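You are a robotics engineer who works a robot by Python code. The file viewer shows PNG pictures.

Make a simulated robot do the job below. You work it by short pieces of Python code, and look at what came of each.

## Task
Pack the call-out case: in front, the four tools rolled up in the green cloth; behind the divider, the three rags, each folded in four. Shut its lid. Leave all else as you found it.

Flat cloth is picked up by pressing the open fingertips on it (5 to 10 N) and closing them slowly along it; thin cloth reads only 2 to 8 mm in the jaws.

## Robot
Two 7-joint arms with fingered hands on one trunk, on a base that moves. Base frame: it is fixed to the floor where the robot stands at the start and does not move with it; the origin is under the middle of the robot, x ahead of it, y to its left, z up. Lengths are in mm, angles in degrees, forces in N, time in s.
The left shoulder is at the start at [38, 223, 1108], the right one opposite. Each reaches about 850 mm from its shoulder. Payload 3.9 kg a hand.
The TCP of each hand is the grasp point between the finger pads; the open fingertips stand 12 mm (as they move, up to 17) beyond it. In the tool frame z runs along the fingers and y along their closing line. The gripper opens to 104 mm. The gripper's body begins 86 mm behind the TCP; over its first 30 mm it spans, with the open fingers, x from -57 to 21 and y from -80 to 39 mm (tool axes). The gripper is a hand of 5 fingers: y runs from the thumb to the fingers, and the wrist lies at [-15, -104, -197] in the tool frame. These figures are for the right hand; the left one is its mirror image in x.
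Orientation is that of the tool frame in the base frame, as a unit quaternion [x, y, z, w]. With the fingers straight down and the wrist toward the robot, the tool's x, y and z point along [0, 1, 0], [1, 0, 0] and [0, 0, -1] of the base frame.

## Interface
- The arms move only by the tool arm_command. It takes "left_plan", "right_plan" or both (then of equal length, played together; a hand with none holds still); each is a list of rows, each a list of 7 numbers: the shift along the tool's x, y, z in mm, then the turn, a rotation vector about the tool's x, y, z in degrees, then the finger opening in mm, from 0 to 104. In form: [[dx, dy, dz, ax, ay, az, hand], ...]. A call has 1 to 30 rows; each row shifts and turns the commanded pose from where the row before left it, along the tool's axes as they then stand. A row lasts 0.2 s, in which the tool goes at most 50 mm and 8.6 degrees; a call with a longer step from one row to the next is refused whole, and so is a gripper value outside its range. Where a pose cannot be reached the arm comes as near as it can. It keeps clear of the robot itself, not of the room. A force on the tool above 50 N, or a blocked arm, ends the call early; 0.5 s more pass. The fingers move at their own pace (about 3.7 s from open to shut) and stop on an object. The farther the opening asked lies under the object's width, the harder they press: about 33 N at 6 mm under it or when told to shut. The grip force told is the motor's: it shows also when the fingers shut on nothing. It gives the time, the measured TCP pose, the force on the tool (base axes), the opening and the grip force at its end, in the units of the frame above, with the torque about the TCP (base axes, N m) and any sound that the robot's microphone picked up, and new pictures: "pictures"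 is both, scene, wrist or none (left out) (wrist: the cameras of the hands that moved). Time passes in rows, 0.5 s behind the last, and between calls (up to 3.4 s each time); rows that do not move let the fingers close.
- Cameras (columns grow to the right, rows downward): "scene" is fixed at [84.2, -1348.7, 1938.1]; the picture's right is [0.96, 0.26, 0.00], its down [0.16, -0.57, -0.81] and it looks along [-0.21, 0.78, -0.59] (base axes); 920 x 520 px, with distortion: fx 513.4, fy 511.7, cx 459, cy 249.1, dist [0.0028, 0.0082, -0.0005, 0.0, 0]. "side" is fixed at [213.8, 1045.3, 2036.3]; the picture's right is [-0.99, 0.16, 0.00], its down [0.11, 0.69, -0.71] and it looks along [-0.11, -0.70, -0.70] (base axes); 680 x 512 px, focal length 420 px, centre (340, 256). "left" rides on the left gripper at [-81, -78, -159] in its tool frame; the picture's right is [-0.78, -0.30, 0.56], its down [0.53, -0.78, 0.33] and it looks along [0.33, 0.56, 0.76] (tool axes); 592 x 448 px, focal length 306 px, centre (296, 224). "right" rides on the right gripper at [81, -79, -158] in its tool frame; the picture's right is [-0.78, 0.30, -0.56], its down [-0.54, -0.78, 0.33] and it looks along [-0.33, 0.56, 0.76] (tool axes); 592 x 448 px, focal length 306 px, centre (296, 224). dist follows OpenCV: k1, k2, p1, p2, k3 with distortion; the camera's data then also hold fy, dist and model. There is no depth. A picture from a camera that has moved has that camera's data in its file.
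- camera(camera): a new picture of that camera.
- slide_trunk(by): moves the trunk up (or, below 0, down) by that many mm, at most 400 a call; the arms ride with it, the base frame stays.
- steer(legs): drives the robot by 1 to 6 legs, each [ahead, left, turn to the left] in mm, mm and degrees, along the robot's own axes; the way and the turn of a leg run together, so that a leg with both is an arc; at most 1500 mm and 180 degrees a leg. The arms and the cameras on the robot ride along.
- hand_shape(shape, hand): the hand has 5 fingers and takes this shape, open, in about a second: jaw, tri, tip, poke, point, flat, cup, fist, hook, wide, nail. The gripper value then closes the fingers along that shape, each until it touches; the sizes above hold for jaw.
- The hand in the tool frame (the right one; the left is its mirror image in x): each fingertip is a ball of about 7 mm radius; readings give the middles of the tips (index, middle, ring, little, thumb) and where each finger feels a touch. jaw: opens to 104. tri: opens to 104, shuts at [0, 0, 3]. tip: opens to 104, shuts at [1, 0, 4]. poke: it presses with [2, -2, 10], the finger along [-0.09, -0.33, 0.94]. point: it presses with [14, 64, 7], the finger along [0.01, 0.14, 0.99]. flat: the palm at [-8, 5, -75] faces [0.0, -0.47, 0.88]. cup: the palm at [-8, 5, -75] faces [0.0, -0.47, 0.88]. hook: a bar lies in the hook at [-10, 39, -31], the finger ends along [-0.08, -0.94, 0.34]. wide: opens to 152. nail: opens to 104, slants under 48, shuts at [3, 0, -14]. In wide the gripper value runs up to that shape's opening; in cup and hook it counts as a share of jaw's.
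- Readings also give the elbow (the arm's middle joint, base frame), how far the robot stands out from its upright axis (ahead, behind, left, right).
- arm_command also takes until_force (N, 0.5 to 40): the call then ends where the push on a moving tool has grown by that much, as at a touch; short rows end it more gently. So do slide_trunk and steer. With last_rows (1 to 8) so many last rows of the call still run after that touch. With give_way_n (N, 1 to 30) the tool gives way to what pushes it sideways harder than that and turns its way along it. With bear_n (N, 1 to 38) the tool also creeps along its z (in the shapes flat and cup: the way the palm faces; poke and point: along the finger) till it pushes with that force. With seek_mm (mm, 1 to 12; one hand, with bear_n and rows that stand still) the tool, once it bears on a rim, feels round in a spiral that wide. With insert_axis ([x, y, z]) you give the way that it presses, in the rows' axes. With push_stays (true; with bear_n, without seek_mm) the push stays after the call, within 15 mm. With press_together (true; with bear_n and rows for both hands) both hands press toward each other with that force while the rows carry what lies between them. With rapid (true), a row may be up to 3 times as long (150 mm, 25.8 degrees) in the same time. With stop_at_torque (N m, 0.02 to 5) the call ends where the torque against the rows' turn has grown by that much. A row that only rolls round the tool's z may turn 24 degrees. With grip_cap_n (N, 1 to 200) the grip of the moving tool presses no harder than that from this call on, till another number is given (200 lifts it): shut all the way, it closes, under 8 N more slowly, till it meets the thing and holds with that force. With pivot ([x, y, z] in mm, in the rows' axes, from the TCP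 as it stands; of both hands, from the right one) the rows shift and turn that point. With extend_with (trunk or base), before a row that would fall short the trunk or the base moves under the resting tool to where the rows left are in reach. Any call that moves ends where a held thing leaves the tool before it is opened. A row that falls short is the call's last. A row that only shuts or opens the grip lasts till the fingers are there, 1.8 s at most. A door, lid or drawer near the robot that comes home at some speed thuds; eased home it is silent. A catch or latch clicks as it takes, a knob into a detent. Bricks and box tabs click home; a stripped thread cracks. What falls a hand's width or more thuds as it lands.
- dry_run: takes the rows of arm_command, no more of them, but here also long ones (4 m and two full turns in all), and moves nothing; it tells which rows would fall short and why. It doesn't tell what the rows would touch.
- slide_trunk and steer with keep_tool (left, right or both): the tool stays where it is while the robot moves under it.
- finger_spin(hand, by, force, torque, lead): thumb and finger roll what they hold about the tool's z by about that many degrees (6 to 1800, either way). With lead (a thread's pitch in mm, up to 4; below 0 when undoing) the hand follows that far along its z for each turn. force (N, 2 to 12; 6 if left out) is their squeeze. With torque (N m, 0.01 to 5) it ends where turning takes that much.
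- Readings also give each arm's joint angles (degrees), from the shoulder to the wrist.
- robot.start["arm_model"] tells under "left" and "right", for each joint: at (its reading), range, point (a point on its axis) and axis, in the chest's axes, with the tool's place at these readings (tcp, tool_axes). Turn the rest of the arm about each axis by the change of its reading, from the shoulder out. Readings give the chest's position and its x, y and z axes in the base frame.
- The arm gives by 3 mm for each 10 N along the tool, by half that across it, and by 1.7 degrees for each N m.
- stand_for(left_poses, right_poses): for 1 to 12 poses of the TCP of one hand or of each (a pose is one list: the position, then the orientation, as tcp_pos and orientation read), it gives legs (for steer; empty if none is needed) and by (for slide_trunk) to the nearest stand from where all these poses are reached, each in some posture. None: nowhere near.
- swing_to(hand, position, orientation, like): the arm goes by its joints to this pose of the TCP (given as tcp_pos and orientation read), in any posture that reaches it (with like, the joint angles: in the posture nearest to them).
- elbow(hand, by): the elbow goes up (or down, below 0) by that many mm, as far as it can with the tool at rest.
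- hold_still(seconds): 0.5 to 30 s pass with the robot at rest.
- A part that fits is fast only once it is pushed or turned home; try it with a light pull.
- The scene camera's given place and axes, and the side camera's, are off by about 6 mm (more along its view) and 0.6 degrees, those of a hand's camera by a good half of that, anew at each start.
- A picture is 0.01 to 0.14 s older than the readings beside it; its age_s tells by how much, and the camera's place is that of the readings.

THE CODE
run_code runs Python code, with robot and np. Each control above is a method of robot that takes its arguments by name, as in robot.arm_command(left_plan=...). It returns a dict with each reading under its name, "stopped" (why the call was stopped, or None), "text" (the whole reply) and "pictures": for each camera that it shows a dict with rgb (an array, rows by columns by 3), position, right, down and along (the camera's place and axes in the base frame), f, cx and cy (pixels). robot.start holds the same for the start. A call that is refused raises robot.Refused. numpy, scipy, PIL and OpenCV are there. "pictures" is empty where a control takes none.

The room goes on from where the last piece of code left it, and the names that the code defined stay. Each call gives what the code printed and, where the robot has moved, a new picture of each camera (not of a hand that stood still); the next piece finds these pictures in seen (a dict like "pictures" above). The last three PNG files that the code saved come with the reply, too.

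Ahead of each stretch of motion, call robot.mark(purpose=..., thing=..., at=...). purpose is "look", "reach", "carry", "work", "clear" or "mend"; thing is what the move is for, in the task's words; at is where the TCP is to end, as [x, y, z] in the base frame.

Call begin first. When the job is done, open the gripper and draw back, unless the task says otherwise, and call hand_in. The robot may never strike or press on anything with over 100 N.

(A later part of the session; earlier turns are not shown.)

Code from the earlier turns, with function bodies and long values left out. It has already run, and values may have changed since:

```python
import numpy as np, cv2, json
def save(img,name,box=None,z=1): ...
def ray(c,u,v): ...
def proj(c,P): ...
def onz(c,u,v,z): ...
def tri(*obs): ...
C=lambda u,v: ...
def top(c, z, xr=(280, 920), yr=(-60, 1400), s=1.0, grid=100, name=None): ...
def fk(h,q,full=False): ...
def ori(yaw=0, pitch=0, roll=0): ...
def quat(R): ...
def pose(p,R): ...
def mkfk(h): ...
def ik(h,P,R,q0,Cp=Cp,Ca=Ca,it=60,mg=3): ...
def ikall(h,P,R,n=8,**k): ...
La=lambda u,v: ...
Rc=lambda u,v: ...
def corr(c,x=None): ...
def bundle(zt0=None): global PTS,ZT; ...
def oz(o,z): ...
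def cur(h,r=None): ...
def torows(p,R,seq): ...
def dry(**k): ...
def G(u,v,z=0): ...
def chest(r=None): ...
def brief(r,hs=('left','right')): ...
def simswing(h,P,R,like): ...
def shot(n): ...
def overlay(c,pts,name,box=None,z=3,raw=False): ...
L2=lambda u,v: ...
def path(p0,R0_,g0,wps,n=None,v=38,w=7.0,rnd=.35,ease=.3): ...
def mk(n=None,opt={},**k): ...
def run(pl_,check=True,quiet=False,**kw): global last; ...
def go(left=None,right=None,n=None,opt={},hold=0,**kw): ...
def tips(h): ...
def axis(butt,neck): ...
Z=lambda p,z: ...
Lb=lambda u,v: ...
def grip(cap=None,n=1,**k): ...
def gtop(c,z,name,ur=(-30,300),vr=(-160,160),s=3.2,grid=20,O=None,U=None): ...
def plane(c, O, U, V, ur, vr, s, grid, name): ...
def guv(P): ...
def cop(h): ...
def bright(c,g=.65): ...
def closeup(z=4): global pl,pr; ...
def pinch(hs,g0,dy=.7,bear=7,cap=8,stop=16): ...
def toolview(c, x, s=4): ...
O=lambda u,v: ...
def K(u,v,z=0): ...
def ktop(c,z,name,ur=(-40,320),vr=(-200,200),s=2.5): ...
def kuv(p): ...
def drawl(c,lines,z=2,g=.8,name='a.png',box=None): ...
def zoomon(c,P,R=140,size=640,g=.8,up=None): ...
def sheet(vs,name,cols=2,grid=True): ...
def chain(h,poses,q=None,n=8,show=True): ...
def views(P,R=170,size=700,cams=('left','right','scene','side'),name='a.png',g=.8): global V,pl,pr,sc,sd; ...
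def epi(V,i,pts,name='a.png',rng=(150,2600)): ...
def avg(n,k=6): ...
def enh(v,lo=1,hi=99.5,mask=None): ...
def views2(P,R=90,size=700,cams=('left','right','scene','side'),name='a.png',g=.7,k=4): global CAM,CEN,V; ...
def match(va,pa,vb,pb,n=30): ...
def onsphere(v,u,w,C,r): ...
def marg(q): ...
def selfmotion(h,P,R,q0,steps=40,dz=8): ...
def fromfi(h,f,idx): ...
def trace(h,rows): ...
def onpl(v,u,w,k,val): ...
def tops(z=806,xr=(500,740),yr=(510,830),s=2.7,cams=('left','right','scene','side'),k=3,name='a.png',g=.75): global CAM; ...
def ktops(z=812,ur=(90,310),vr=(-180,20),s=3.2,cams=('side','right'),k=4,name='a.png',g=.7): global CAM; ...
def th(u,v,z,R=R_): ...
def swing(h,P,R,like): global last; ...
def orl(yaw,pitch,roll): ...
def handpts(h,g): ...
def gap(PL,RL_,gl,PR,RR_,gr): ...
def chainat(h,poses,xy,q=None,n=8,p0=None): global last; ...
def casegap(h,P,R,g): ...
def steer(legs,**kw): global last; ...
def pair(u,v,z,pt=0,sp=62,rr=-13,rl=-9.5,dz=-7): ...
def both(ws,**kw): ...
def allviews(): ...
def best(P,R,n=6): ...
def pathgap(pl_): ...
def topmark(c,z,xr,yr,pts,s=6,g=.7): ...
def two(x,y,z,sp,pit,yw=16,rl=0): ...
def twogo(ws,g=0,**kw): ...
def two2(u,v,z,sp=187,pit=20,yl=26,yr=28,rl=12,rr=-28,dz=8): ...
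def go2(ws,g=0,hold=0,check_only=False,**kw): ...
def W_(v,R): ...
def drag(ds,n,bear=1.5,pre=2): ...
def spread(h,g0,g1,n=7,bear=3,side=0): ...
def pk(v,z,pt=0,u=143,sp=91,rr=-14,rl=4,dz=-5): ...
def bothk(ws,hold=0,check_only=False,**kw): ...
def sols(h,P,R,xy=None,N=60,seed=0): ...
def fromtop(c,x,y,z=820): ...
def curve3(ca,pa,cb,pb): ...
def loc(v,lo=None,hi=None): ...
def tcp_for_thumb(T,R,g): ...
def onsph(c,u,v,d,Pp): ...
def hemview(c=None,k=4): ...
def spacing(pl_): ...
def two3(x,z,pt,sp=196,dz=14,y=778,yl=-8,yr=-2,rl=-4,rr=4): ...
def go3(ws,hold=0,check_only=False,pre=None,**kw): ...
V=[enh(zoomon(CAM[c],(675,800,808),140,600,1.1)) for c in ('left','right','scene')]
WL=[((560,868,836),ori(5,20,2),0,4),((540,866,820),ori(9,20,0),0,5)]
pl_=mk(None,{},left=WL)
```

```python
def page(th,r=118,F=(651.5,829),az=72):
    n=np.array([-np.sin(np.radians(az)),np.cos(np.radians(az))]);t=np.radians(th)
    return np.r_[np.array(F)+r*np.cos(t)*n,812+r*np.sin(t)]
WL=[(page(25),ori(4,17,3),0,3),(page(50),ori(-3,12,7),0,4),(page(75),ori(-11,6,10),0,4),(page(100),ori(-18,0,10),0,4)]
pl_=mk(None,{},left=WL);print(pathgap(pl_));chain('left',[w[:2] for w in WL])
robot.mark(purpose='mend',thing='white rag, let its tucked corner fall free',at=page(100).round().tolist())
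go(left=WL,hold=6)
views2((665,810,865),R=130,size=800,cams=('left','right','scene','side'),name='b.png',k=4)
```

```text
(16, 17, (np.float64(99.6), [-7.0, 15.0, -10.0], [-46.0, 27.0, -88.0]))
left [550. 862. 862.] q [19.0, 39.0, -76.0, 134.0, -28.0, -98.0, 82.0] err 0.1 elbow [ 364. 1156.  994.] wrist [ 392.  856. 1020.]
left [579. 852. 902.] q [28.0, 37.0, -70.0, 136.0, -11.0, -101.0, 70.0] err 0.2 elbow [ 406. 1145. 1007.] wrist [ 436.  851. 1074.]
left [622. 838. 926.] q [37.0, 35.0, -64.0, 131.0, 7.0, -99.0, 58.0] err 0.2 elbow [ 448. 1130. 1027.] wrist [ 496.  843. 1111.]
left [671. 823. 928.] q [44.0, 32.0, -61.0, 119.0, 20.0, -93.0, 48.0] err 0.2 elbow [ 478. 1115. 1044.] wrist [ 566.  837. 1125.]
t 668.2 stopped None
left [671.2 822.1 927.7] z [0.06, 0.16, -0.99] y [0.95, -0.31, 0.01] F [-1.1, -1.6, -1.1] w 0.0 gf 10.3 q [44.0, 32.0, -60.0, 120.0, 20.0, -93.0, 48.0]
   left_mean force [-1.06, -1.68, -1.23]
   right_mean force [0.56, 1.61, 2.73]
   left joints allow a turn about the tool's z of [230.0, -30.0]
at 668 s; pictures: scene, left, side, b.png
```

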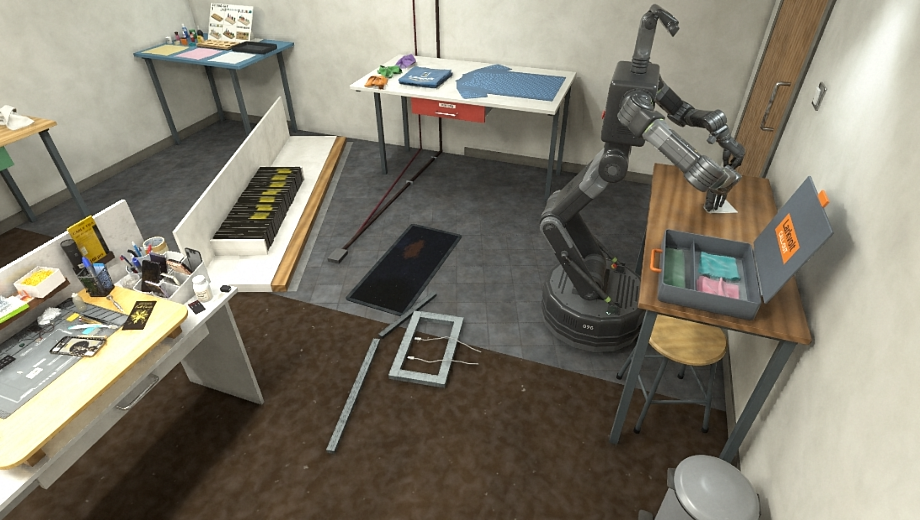

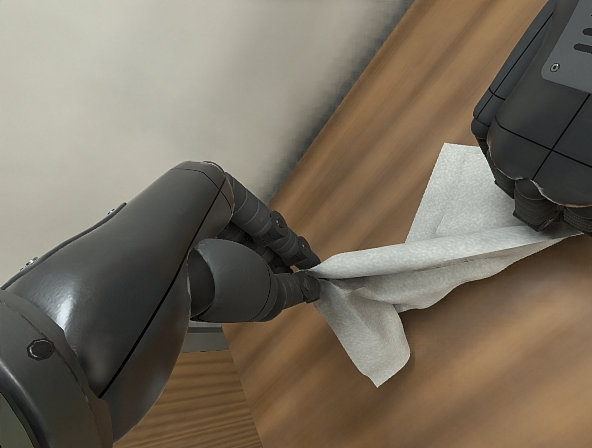

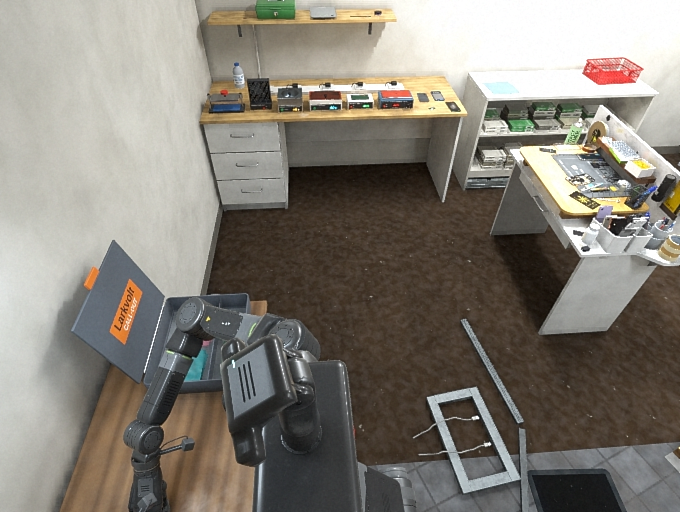

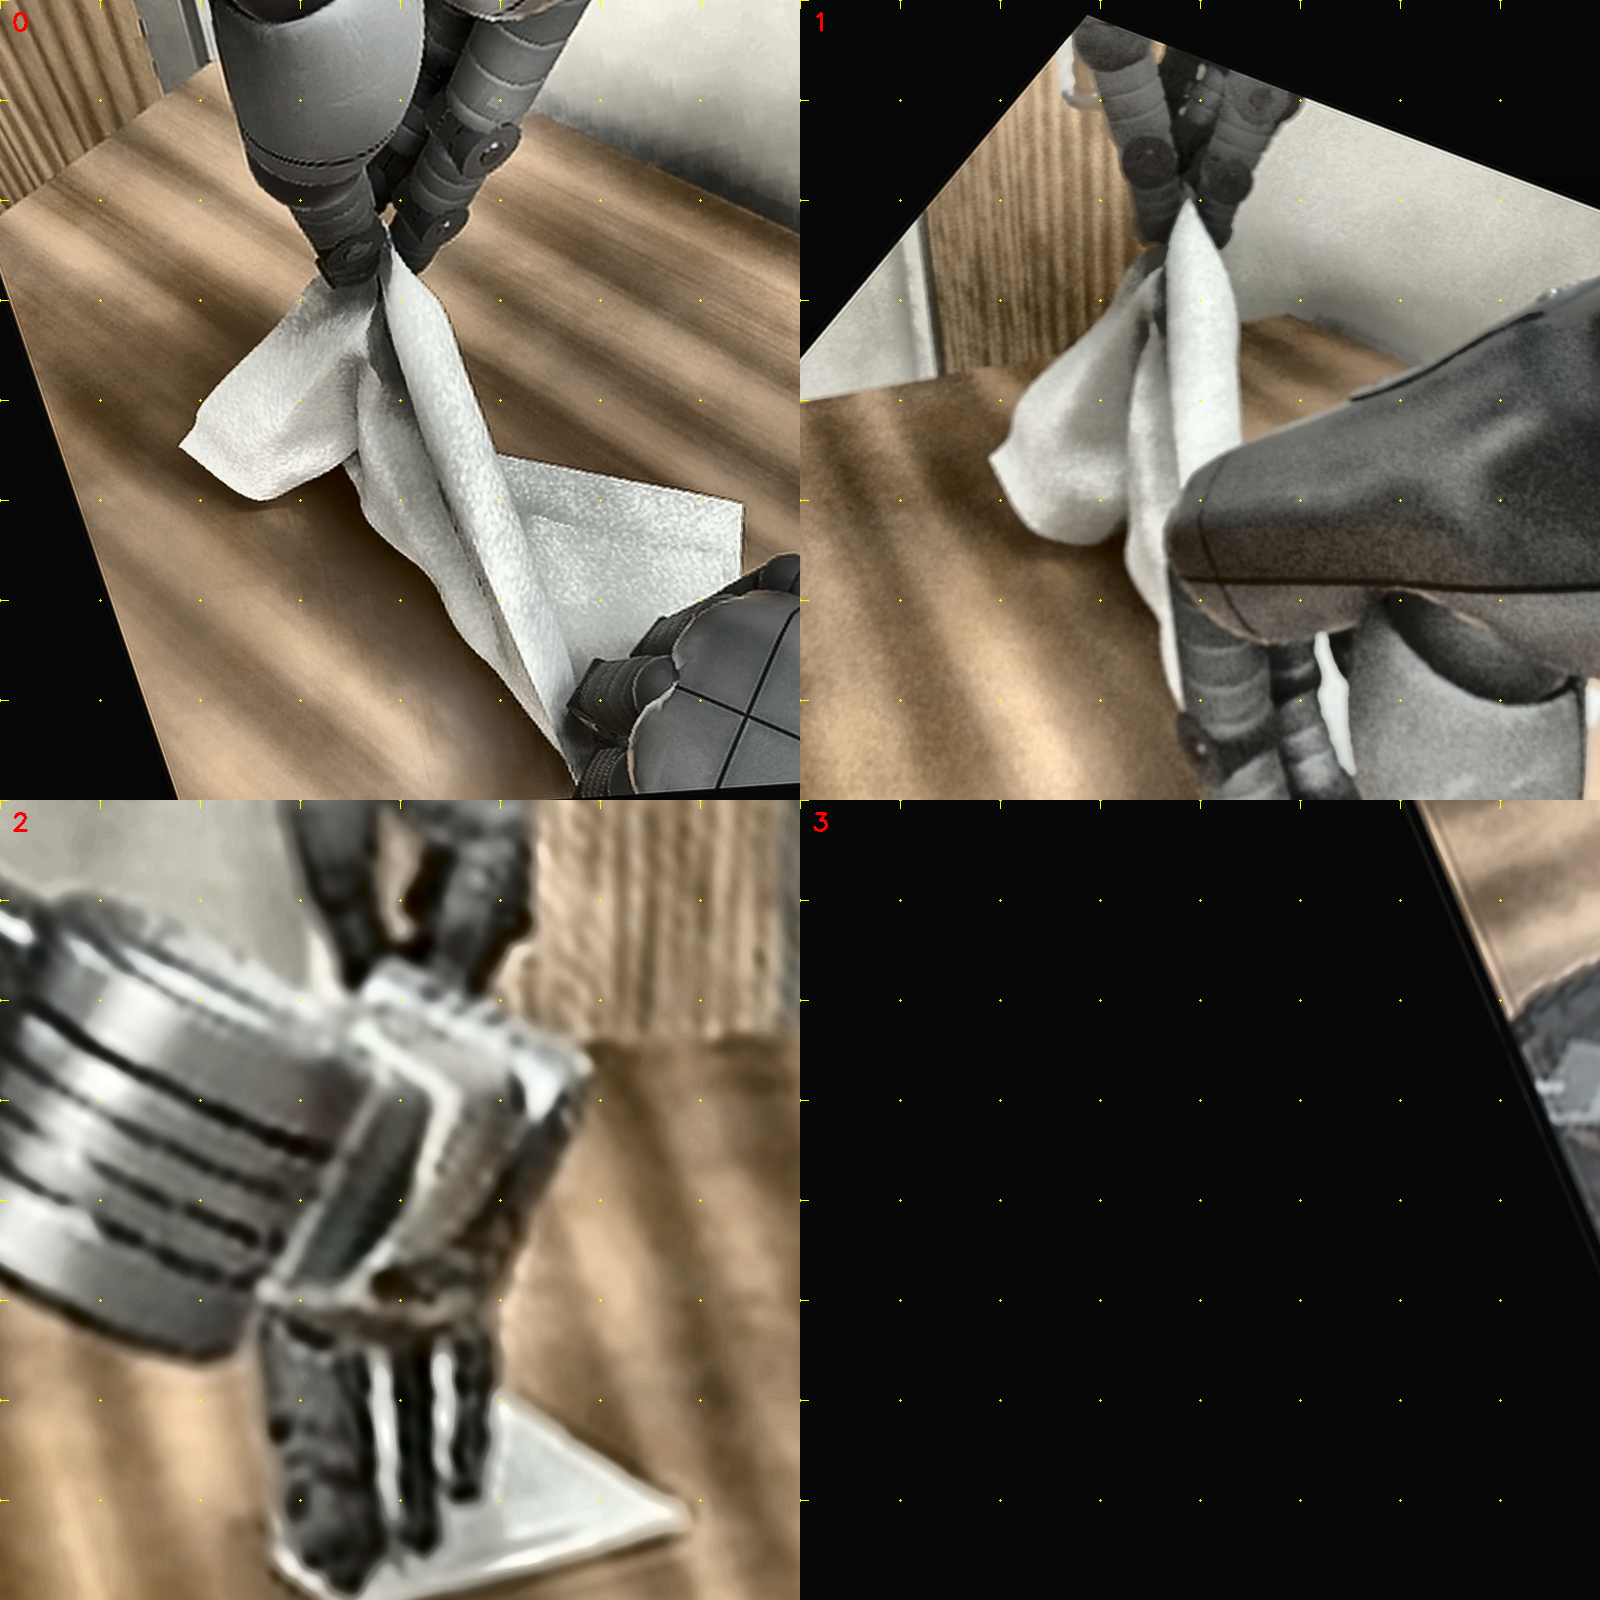

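```python
print('tip',tri((V[0],180,445),(V[1],190,460)))
curve3(V[0],[(305,290),(270,325),(230,365),(200,405),(215,475),(262,498),(310,480),(350,455)],V[1],[(345,250),(300,310),(250,365),(218,405),(208,440),(190,460),(215,510),(250,537),(290,543),(325,530)])
views2((650,850,850),R=75,size=800,cams=('left','right'),name='b.png',k=10,g=1.)
```

```text
tip (array([621.6, 881.3, 827.5]), [2.4, 2.4])
(305, 290) [660.9 839.3 906.5] 0.0 [338. 259.]
(270, 325) [653.7 849.4 890.5] 0.1 [306. 302.]
(230, 365) [643.1 860.7 873.2] 0.0 [266. 348.]
(200, 405) [663.7 926.4 755.8] 0.0 [255. 538.]
(215, 475) [615.6 850.6 851.3] 0.0 [210. 433.]
(262, 498) [611.4 822.9 876. ] 0.0 [228. 392.]
(310, 480) [618.  808.6 893.1] 0.0 [267. 346.]
(350, 455) [625.  799.6 905.7] 0.1 [303. 306.]
at 668 s; pictures: b.png
```

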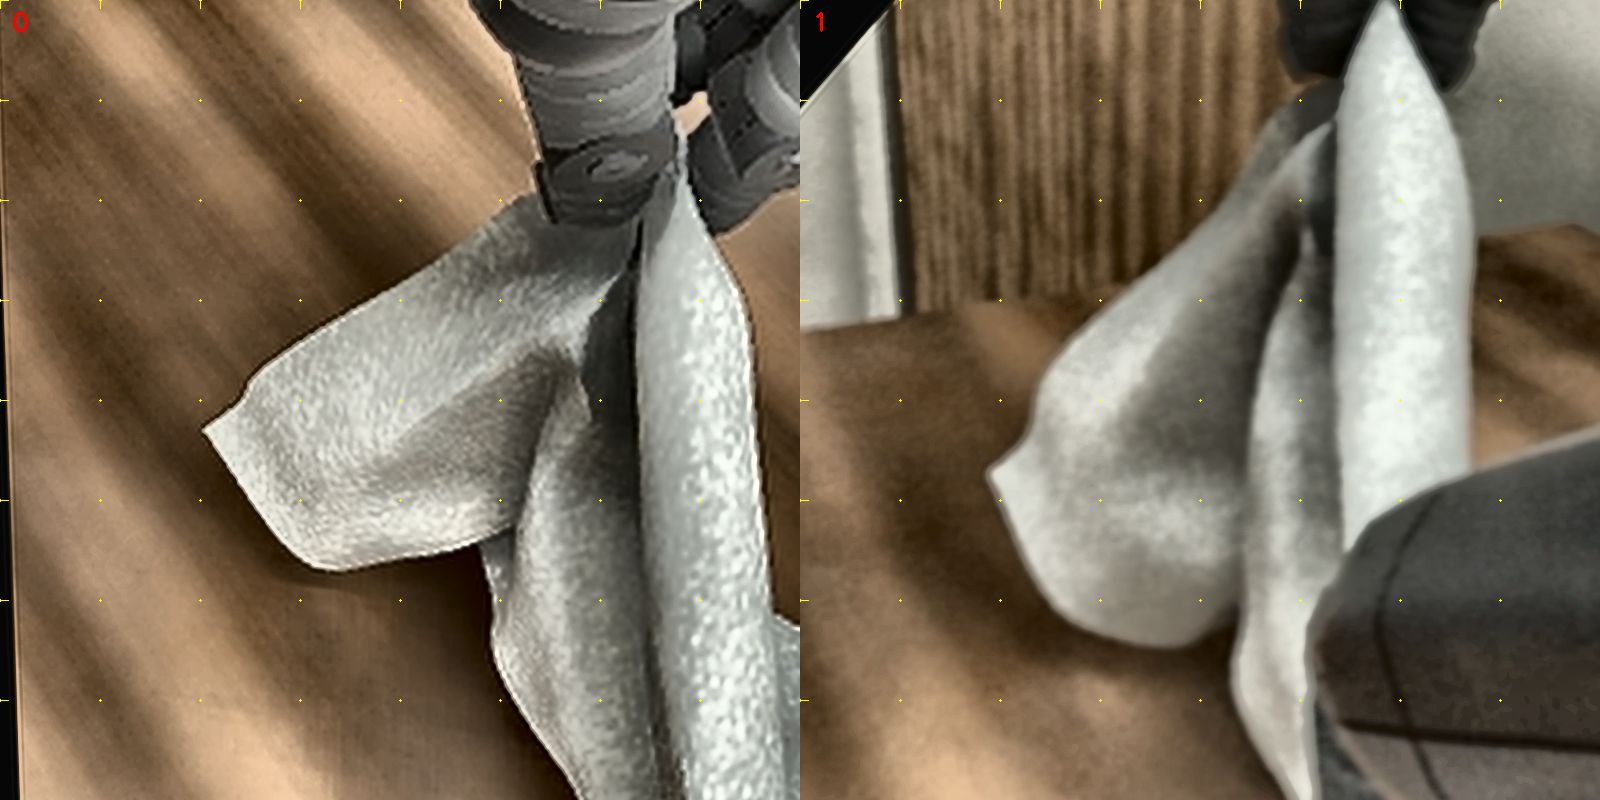

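```python
for o in [(-35,22,18),(-45,25,15),(-30,30,22)]:
    WL=[((664,822,924),ori(*o),0,6)]
    pl_=mk(None,{},left=WL);print(o,pathgap(pl_));chain('left',[w[:2] for w in WL]+[((600,852,880),ori(-15,25,10)),((545,866,822),ori(5,20,0))])
```

```text
(-35, 22, 18) (6, 7, (np.float64(93.6), [-8.0, 23.0, -25.0], [-46.0, 27.0, -88.0]))
left [664. 822. 924.] q [34.0, 44.0, -68.0, 128.0, -8.0, -67.0, 49.0] err 0.0 elbow [ 422. 1173. 1040.] wrist [ 499.  881. 1063.]
left [600. 852. 880.] q [17.0, 43.0, -68.0, 132.0, -30.0, -77.0, 67.0] err 0.3 elbow [ 356. 1175. 1004.] wrist [ 423.  879. 1014.]
left [545. 866. 822.] q [5.0, 39.0, -68.0, 128.0, -39.0, -84.0, 84.0] err 0.2 elbow [ 304. 1160.  979.] wrist [379. 867. 972.]
(-45, 25, 15) (6, 7, (np.float64(94.8), [-7.0, 15.0, -10.0], [-46.0, 27.0, -88.0]))
left [664. 822. 924.] q [31.0, 50.0, -63.0, 127.0, -2.0, -48.0, 44.0] err 0.0 elbow [ 401. 1203. 1057.] wrist [ 513.  921. 1056.]
left [600. 852. 880.] q [10.0, 41.0, -61.0, 132.0, -31.0, -74.0, 62.0] err 0.0 elbow [ 330. 1166.  989.] wrist [ 423.  879. 1014.]
left [545. 866. 822.] q [-2.0, 36.0, -60.0, 128.0, -41.0, -80.0, 79.0] err 0.2 elbow [ 273. 1150.  970.] wrist [379. 867. 972.]
(-30, 30, 22) (6, 7, (np.float64(94.3), [-8.0, 23.0, -25.0], [-46.0, 27.0, -88.0]))
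left [664. 822. 924.] q [31.0, 41.0, -73.0, 127.0, -26.0, -73.0, 58.0] err 0.0 elbow [ 416. 1160. 1023.] wrist [ 474.  862. 1035.]
left [600. 852. 880.] q [20.0, 44.0, -72.0, 132.0, -30.0, -79.0, 70.0] err 0.2 elbow [ 369. 1177. 1012.] wrist [ 423.  879. 1014.]
left [545. 866. 822.] q [8.0, 40.0, -72.0, 128.0, -38.0, -86.0, 86.0] err 0.2 elbow [ 320. 1163.  984.] wrist [379. 867. 972.]
at 668 s; pictures: none, as the robot has not moved
```

```python
robot.mark(purpose='mend',thing='white rag, swing its corner to the far side',at=[664,822,924])
go(left=[((664,822,924),ori(-45,26,18),0,7)],hold=5)
views2((665,820,865),R=120,size=800,cams=('left','right','scene'),name='b.png',k=4)
```

```text
t 670.9 stopped None
left [663.8 822.7 924.1] z [0.51, -0.08, -0.86] y [0.64, -0.64, 0.43] F [-0.2, -1.2, -0.3] w 0.0 gf 10.1 q [31.0, 50.0, -65.0, 128.0, -7.0, -50.0, 46.0]
   left_mean force [-0.27, -1.19, -0.29]
   right_mean force [0.38, 0.74, 2.26]
   left joints allow a turn about the tool's z of [280.0, -120.0]
at 671 s; pictures: scene, left, side, b.png
```

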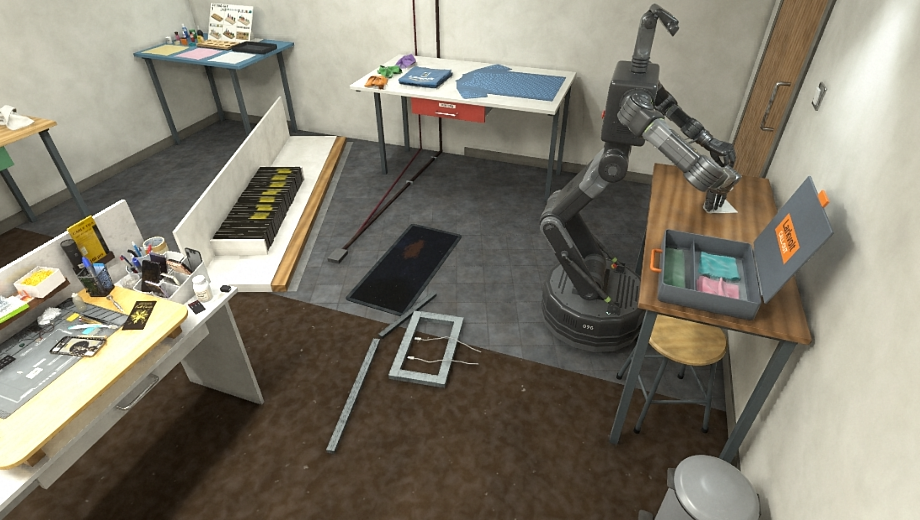

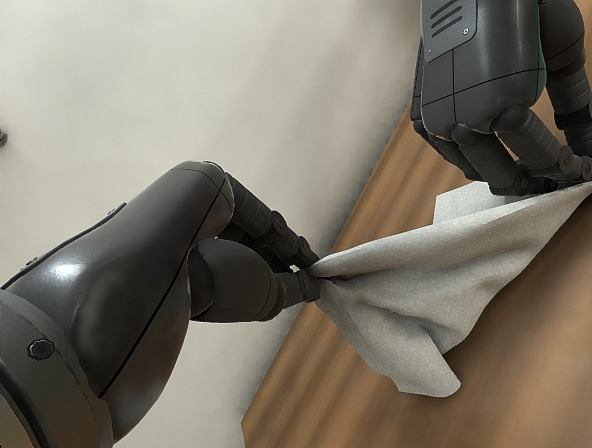

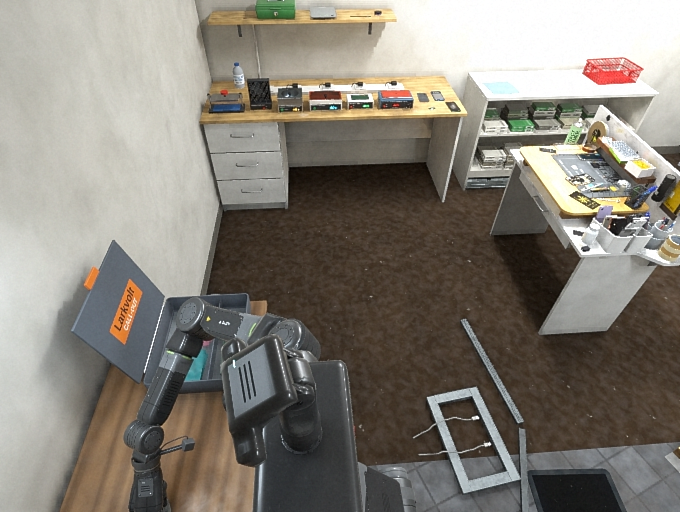

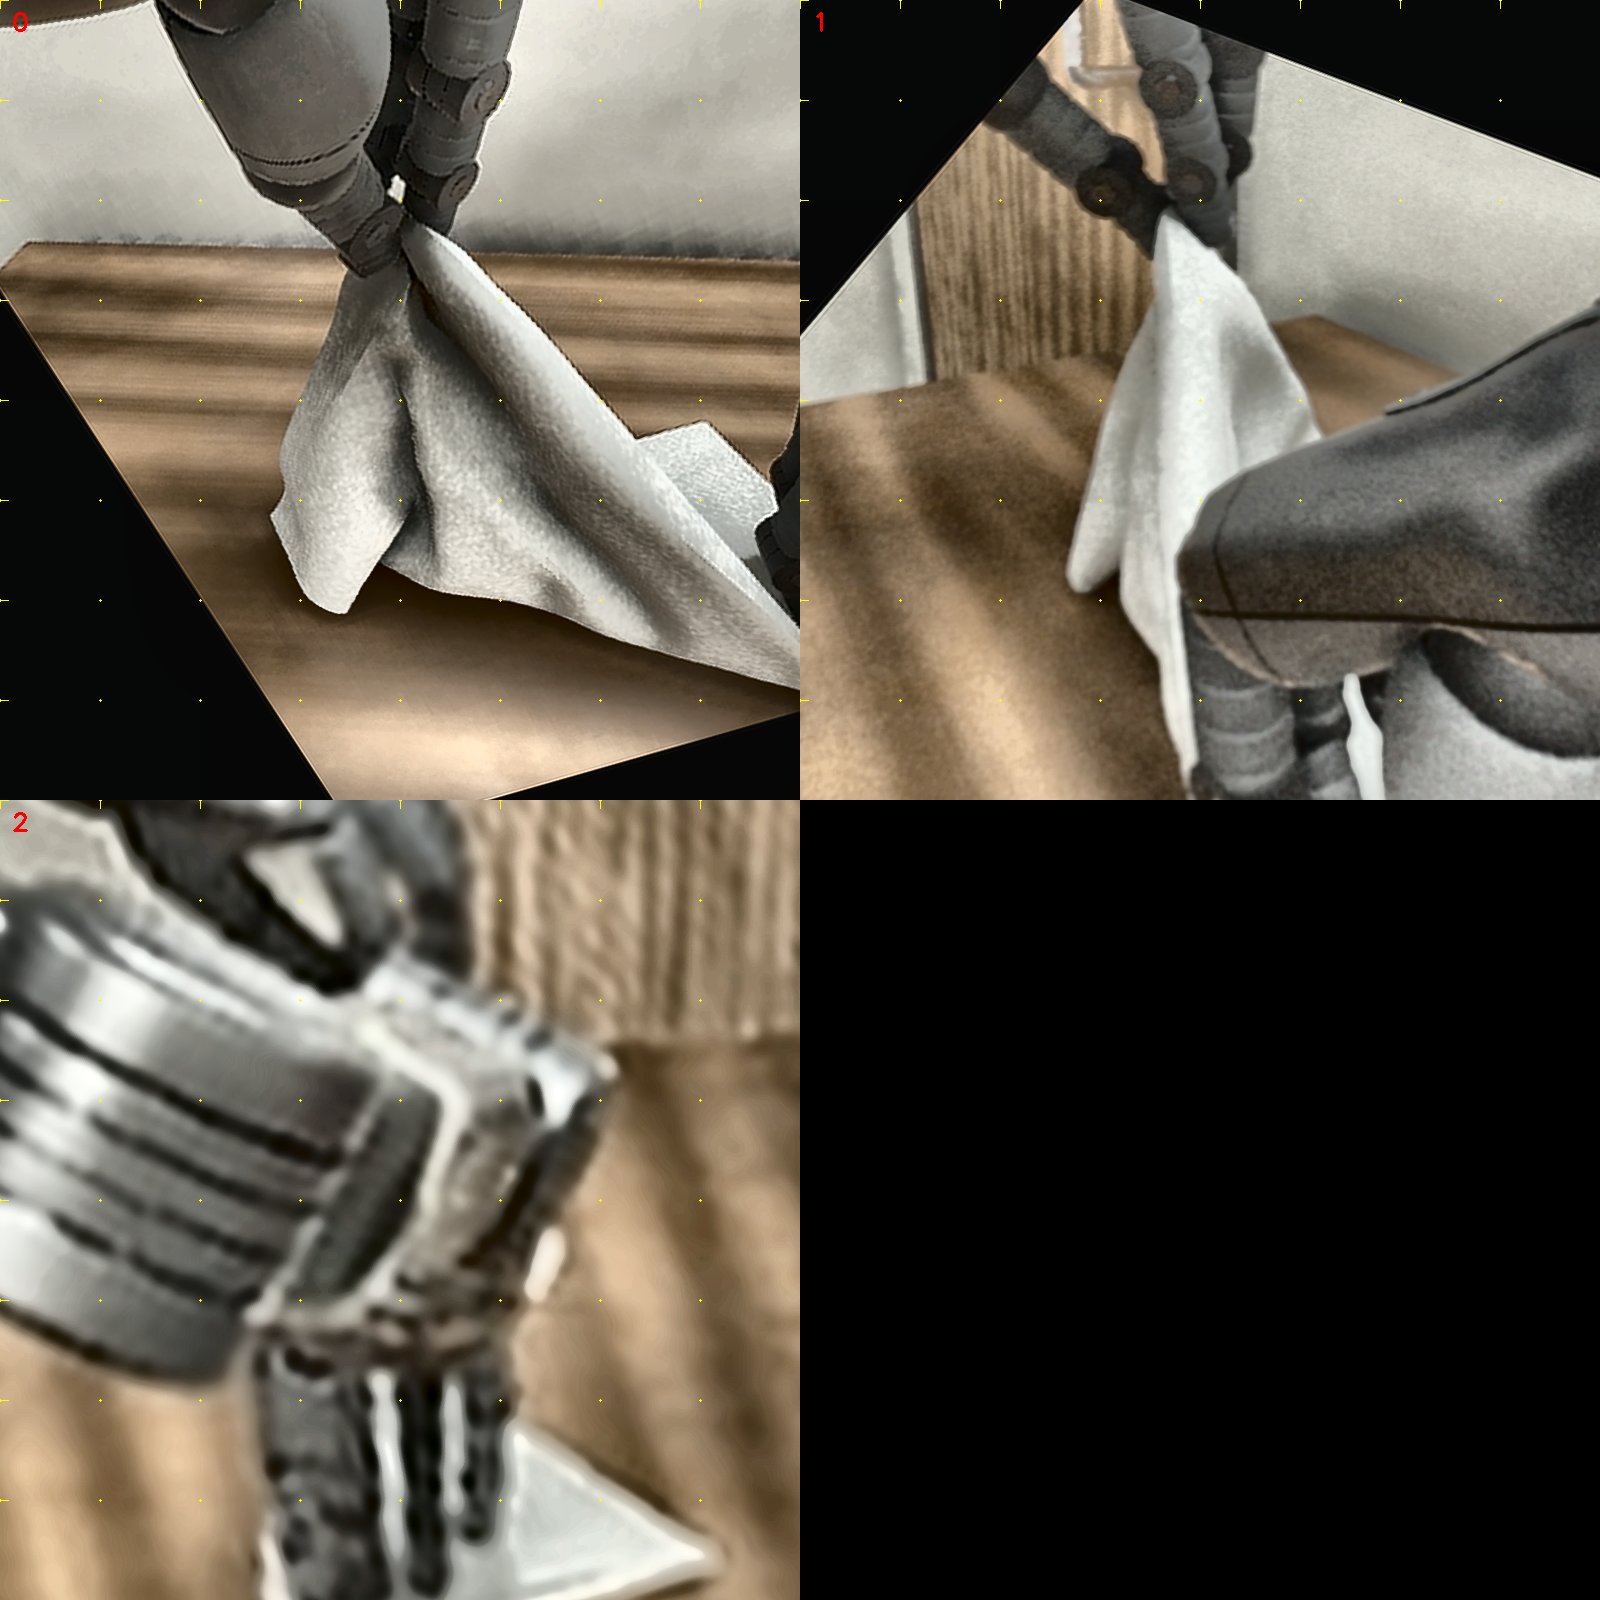

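```python
WL=[((630,840,912),ori(-42,27,17),0,3),((595,855,888),ori(-32,27,13),0,3),((565,864,860),ori(-18,26,8),0,3)]
pl_=mk(None,{},left=WL);print(pathgap(pl_));chain('left',[w[:2] for w in WL]+[((547,865,835),ori(-5,24,4)),((532,860,820),ori(3,22,0))])
robot.mark(purpose='mend',thing='white rag, lay its left end flat',at=[532,860,820])
go(left=WL,hold=2)
views2((610,840,825),R=120,size=800,cams=('left','right','scene'),name='b.png',k=4)
```

```text
(0, 10, (np.float64(97.4), [-7.0, 19.0, -18.0], [-46.0, 27.0, -88.0]))
left [630. 840. 912.] q [22.0, 53.0, -64.0, 132.0, -17.0, -51.0, 52.0] err 0.1 elbow [ 368. 1215. 1051.] wrist [ 467.  929. 1037.]
left [595. 855. 888.] q [12.0, 52.0, -63.0, 134.0, -28.0, -57.0, 61.0] err 0.1 elbow [ 332. 1214. 1035.] wrist [ 425.  926. 1015.]
left [565. 864. 860.] q [3.0, 47.0, -62.0, 133.0, -38.0, -66.0, 69.0] err 0.1 elbow [ 299. 1197. 1009.] wrist [390. 908. 992.]
left [547. 865. 835.] q [-2.0, 40.0, -62.0, 129.0, -44.0, -74.0, 75.0] err 0.1 elbow [ 275. 1169.  983.] wrist [372. 882. 973.]
left [532. 860. 820.] q [-5.0, 36.0, -61.0, 127.0, -46.0, -78.0, 80.0] err 0.0 elbow [ 259. 1152.  971.] wrist [361. 866. 964.]
t 674.1 stopped None
left [566.  864.  860.1] z [0.46, -0.0, -0.89] y [0.85, -0.28, 0.44] F [-0.4, -0.9, -0.2] w 0.0 gf 10.1 q [3.0, 47.0, -62.0, 133.0, -38.0, -66.0, 69.0]
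   left_mean force [-0.38, -0.94, -0.09]
   right_mean force [0.28, 0.61, 1.34]
   left joints allow a turn about the tool's z of [310.0, -90.0]
at 674 s; pictures: scene, left, side, b.png
```

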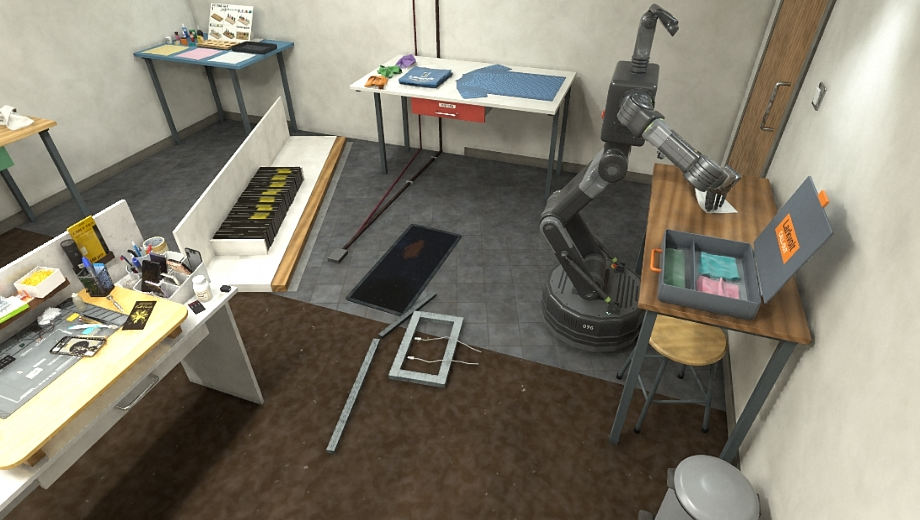

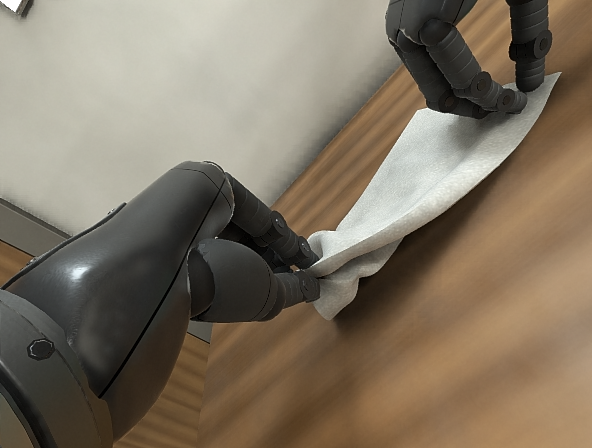

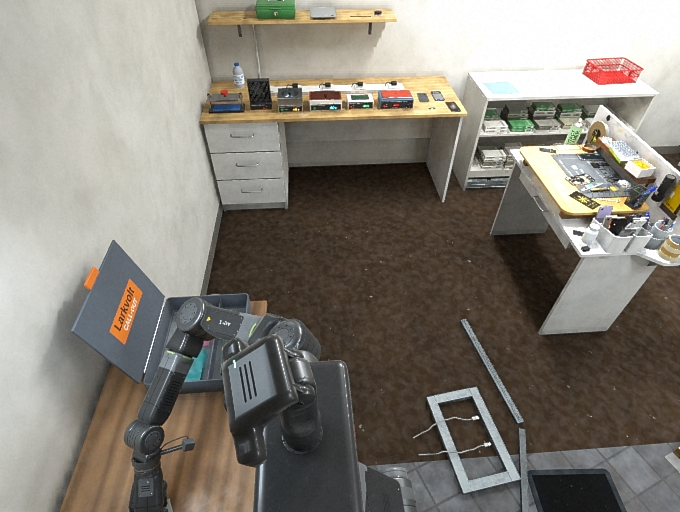

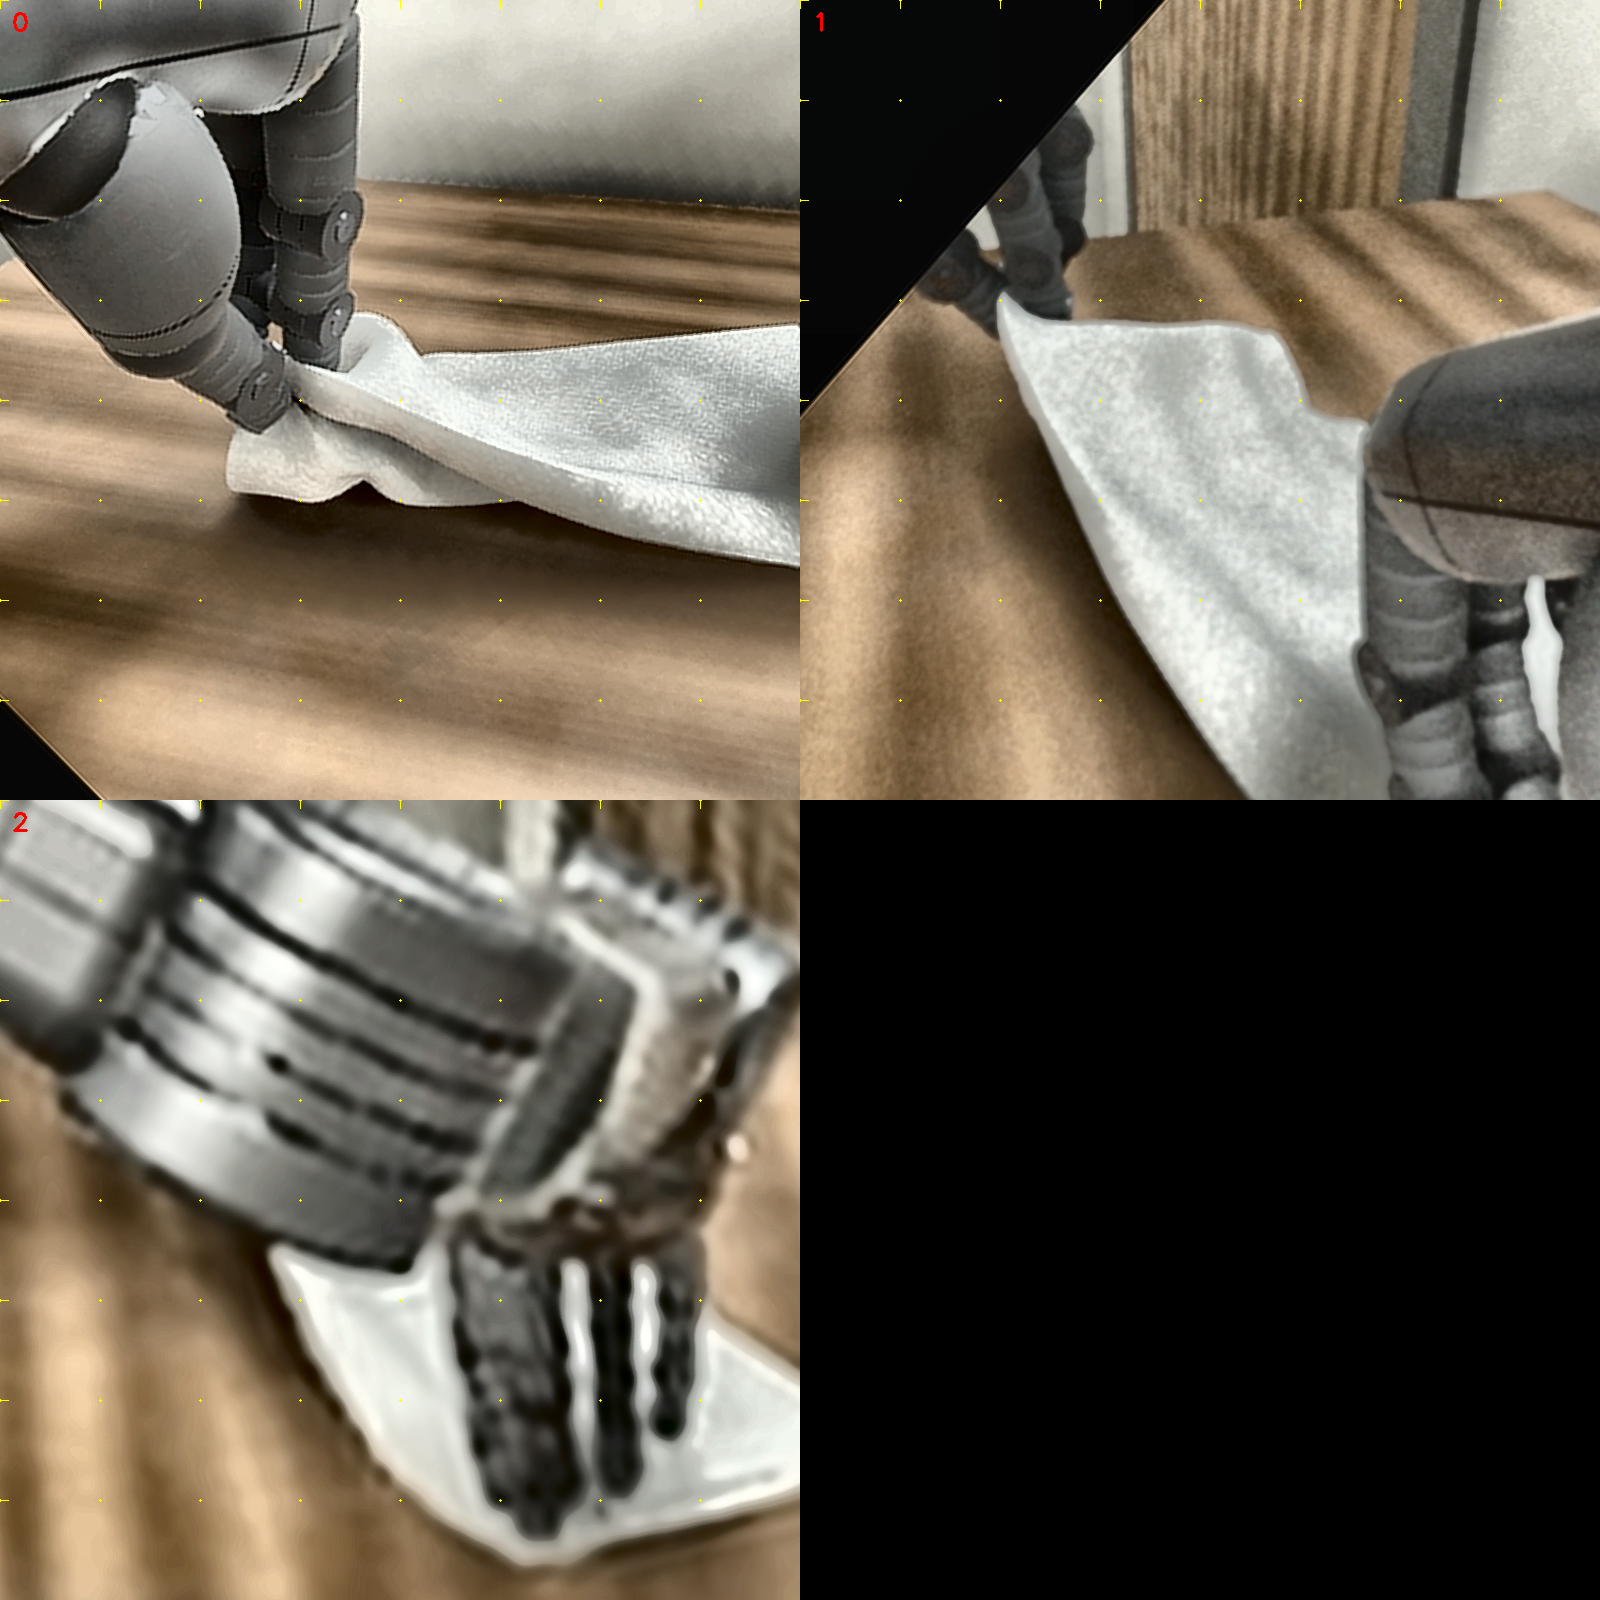

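```python
WL=[((547,866,837),ori(-3,22,2),0,3),((531,862,820),ori(10,18,-3),0,4)]
go(left=WL,hold=4)
tops(z=808,xr=(500,760),yr=(630,930),s=2.6,name='a.png',cams=('left','scene'))
views2((590,850,815),R=100,size=800,cams=('left','right'),name='b.png',k=6)
```

```text
t 676.5 stopped None
left [530.7 862.2 819.9] z [0.32, 0.01, -0.95] y [0.94, 0.16, 0.31] F [-0.3, -0.9, 0.2] w 0.0 gf 9.6 q [-5.0, 34.0, -59.0, 128.0, -42.0, -82.0, 81.0]
   left_mean force [-0.34, -0.95, 0.01]
   right_mean force [0.02, 0.52, 1.42]
   left joints allow a turn about the tool's z of [330.0, -60.0]
at 677 s; pictures: scene, left, side, a.png, b.png
```

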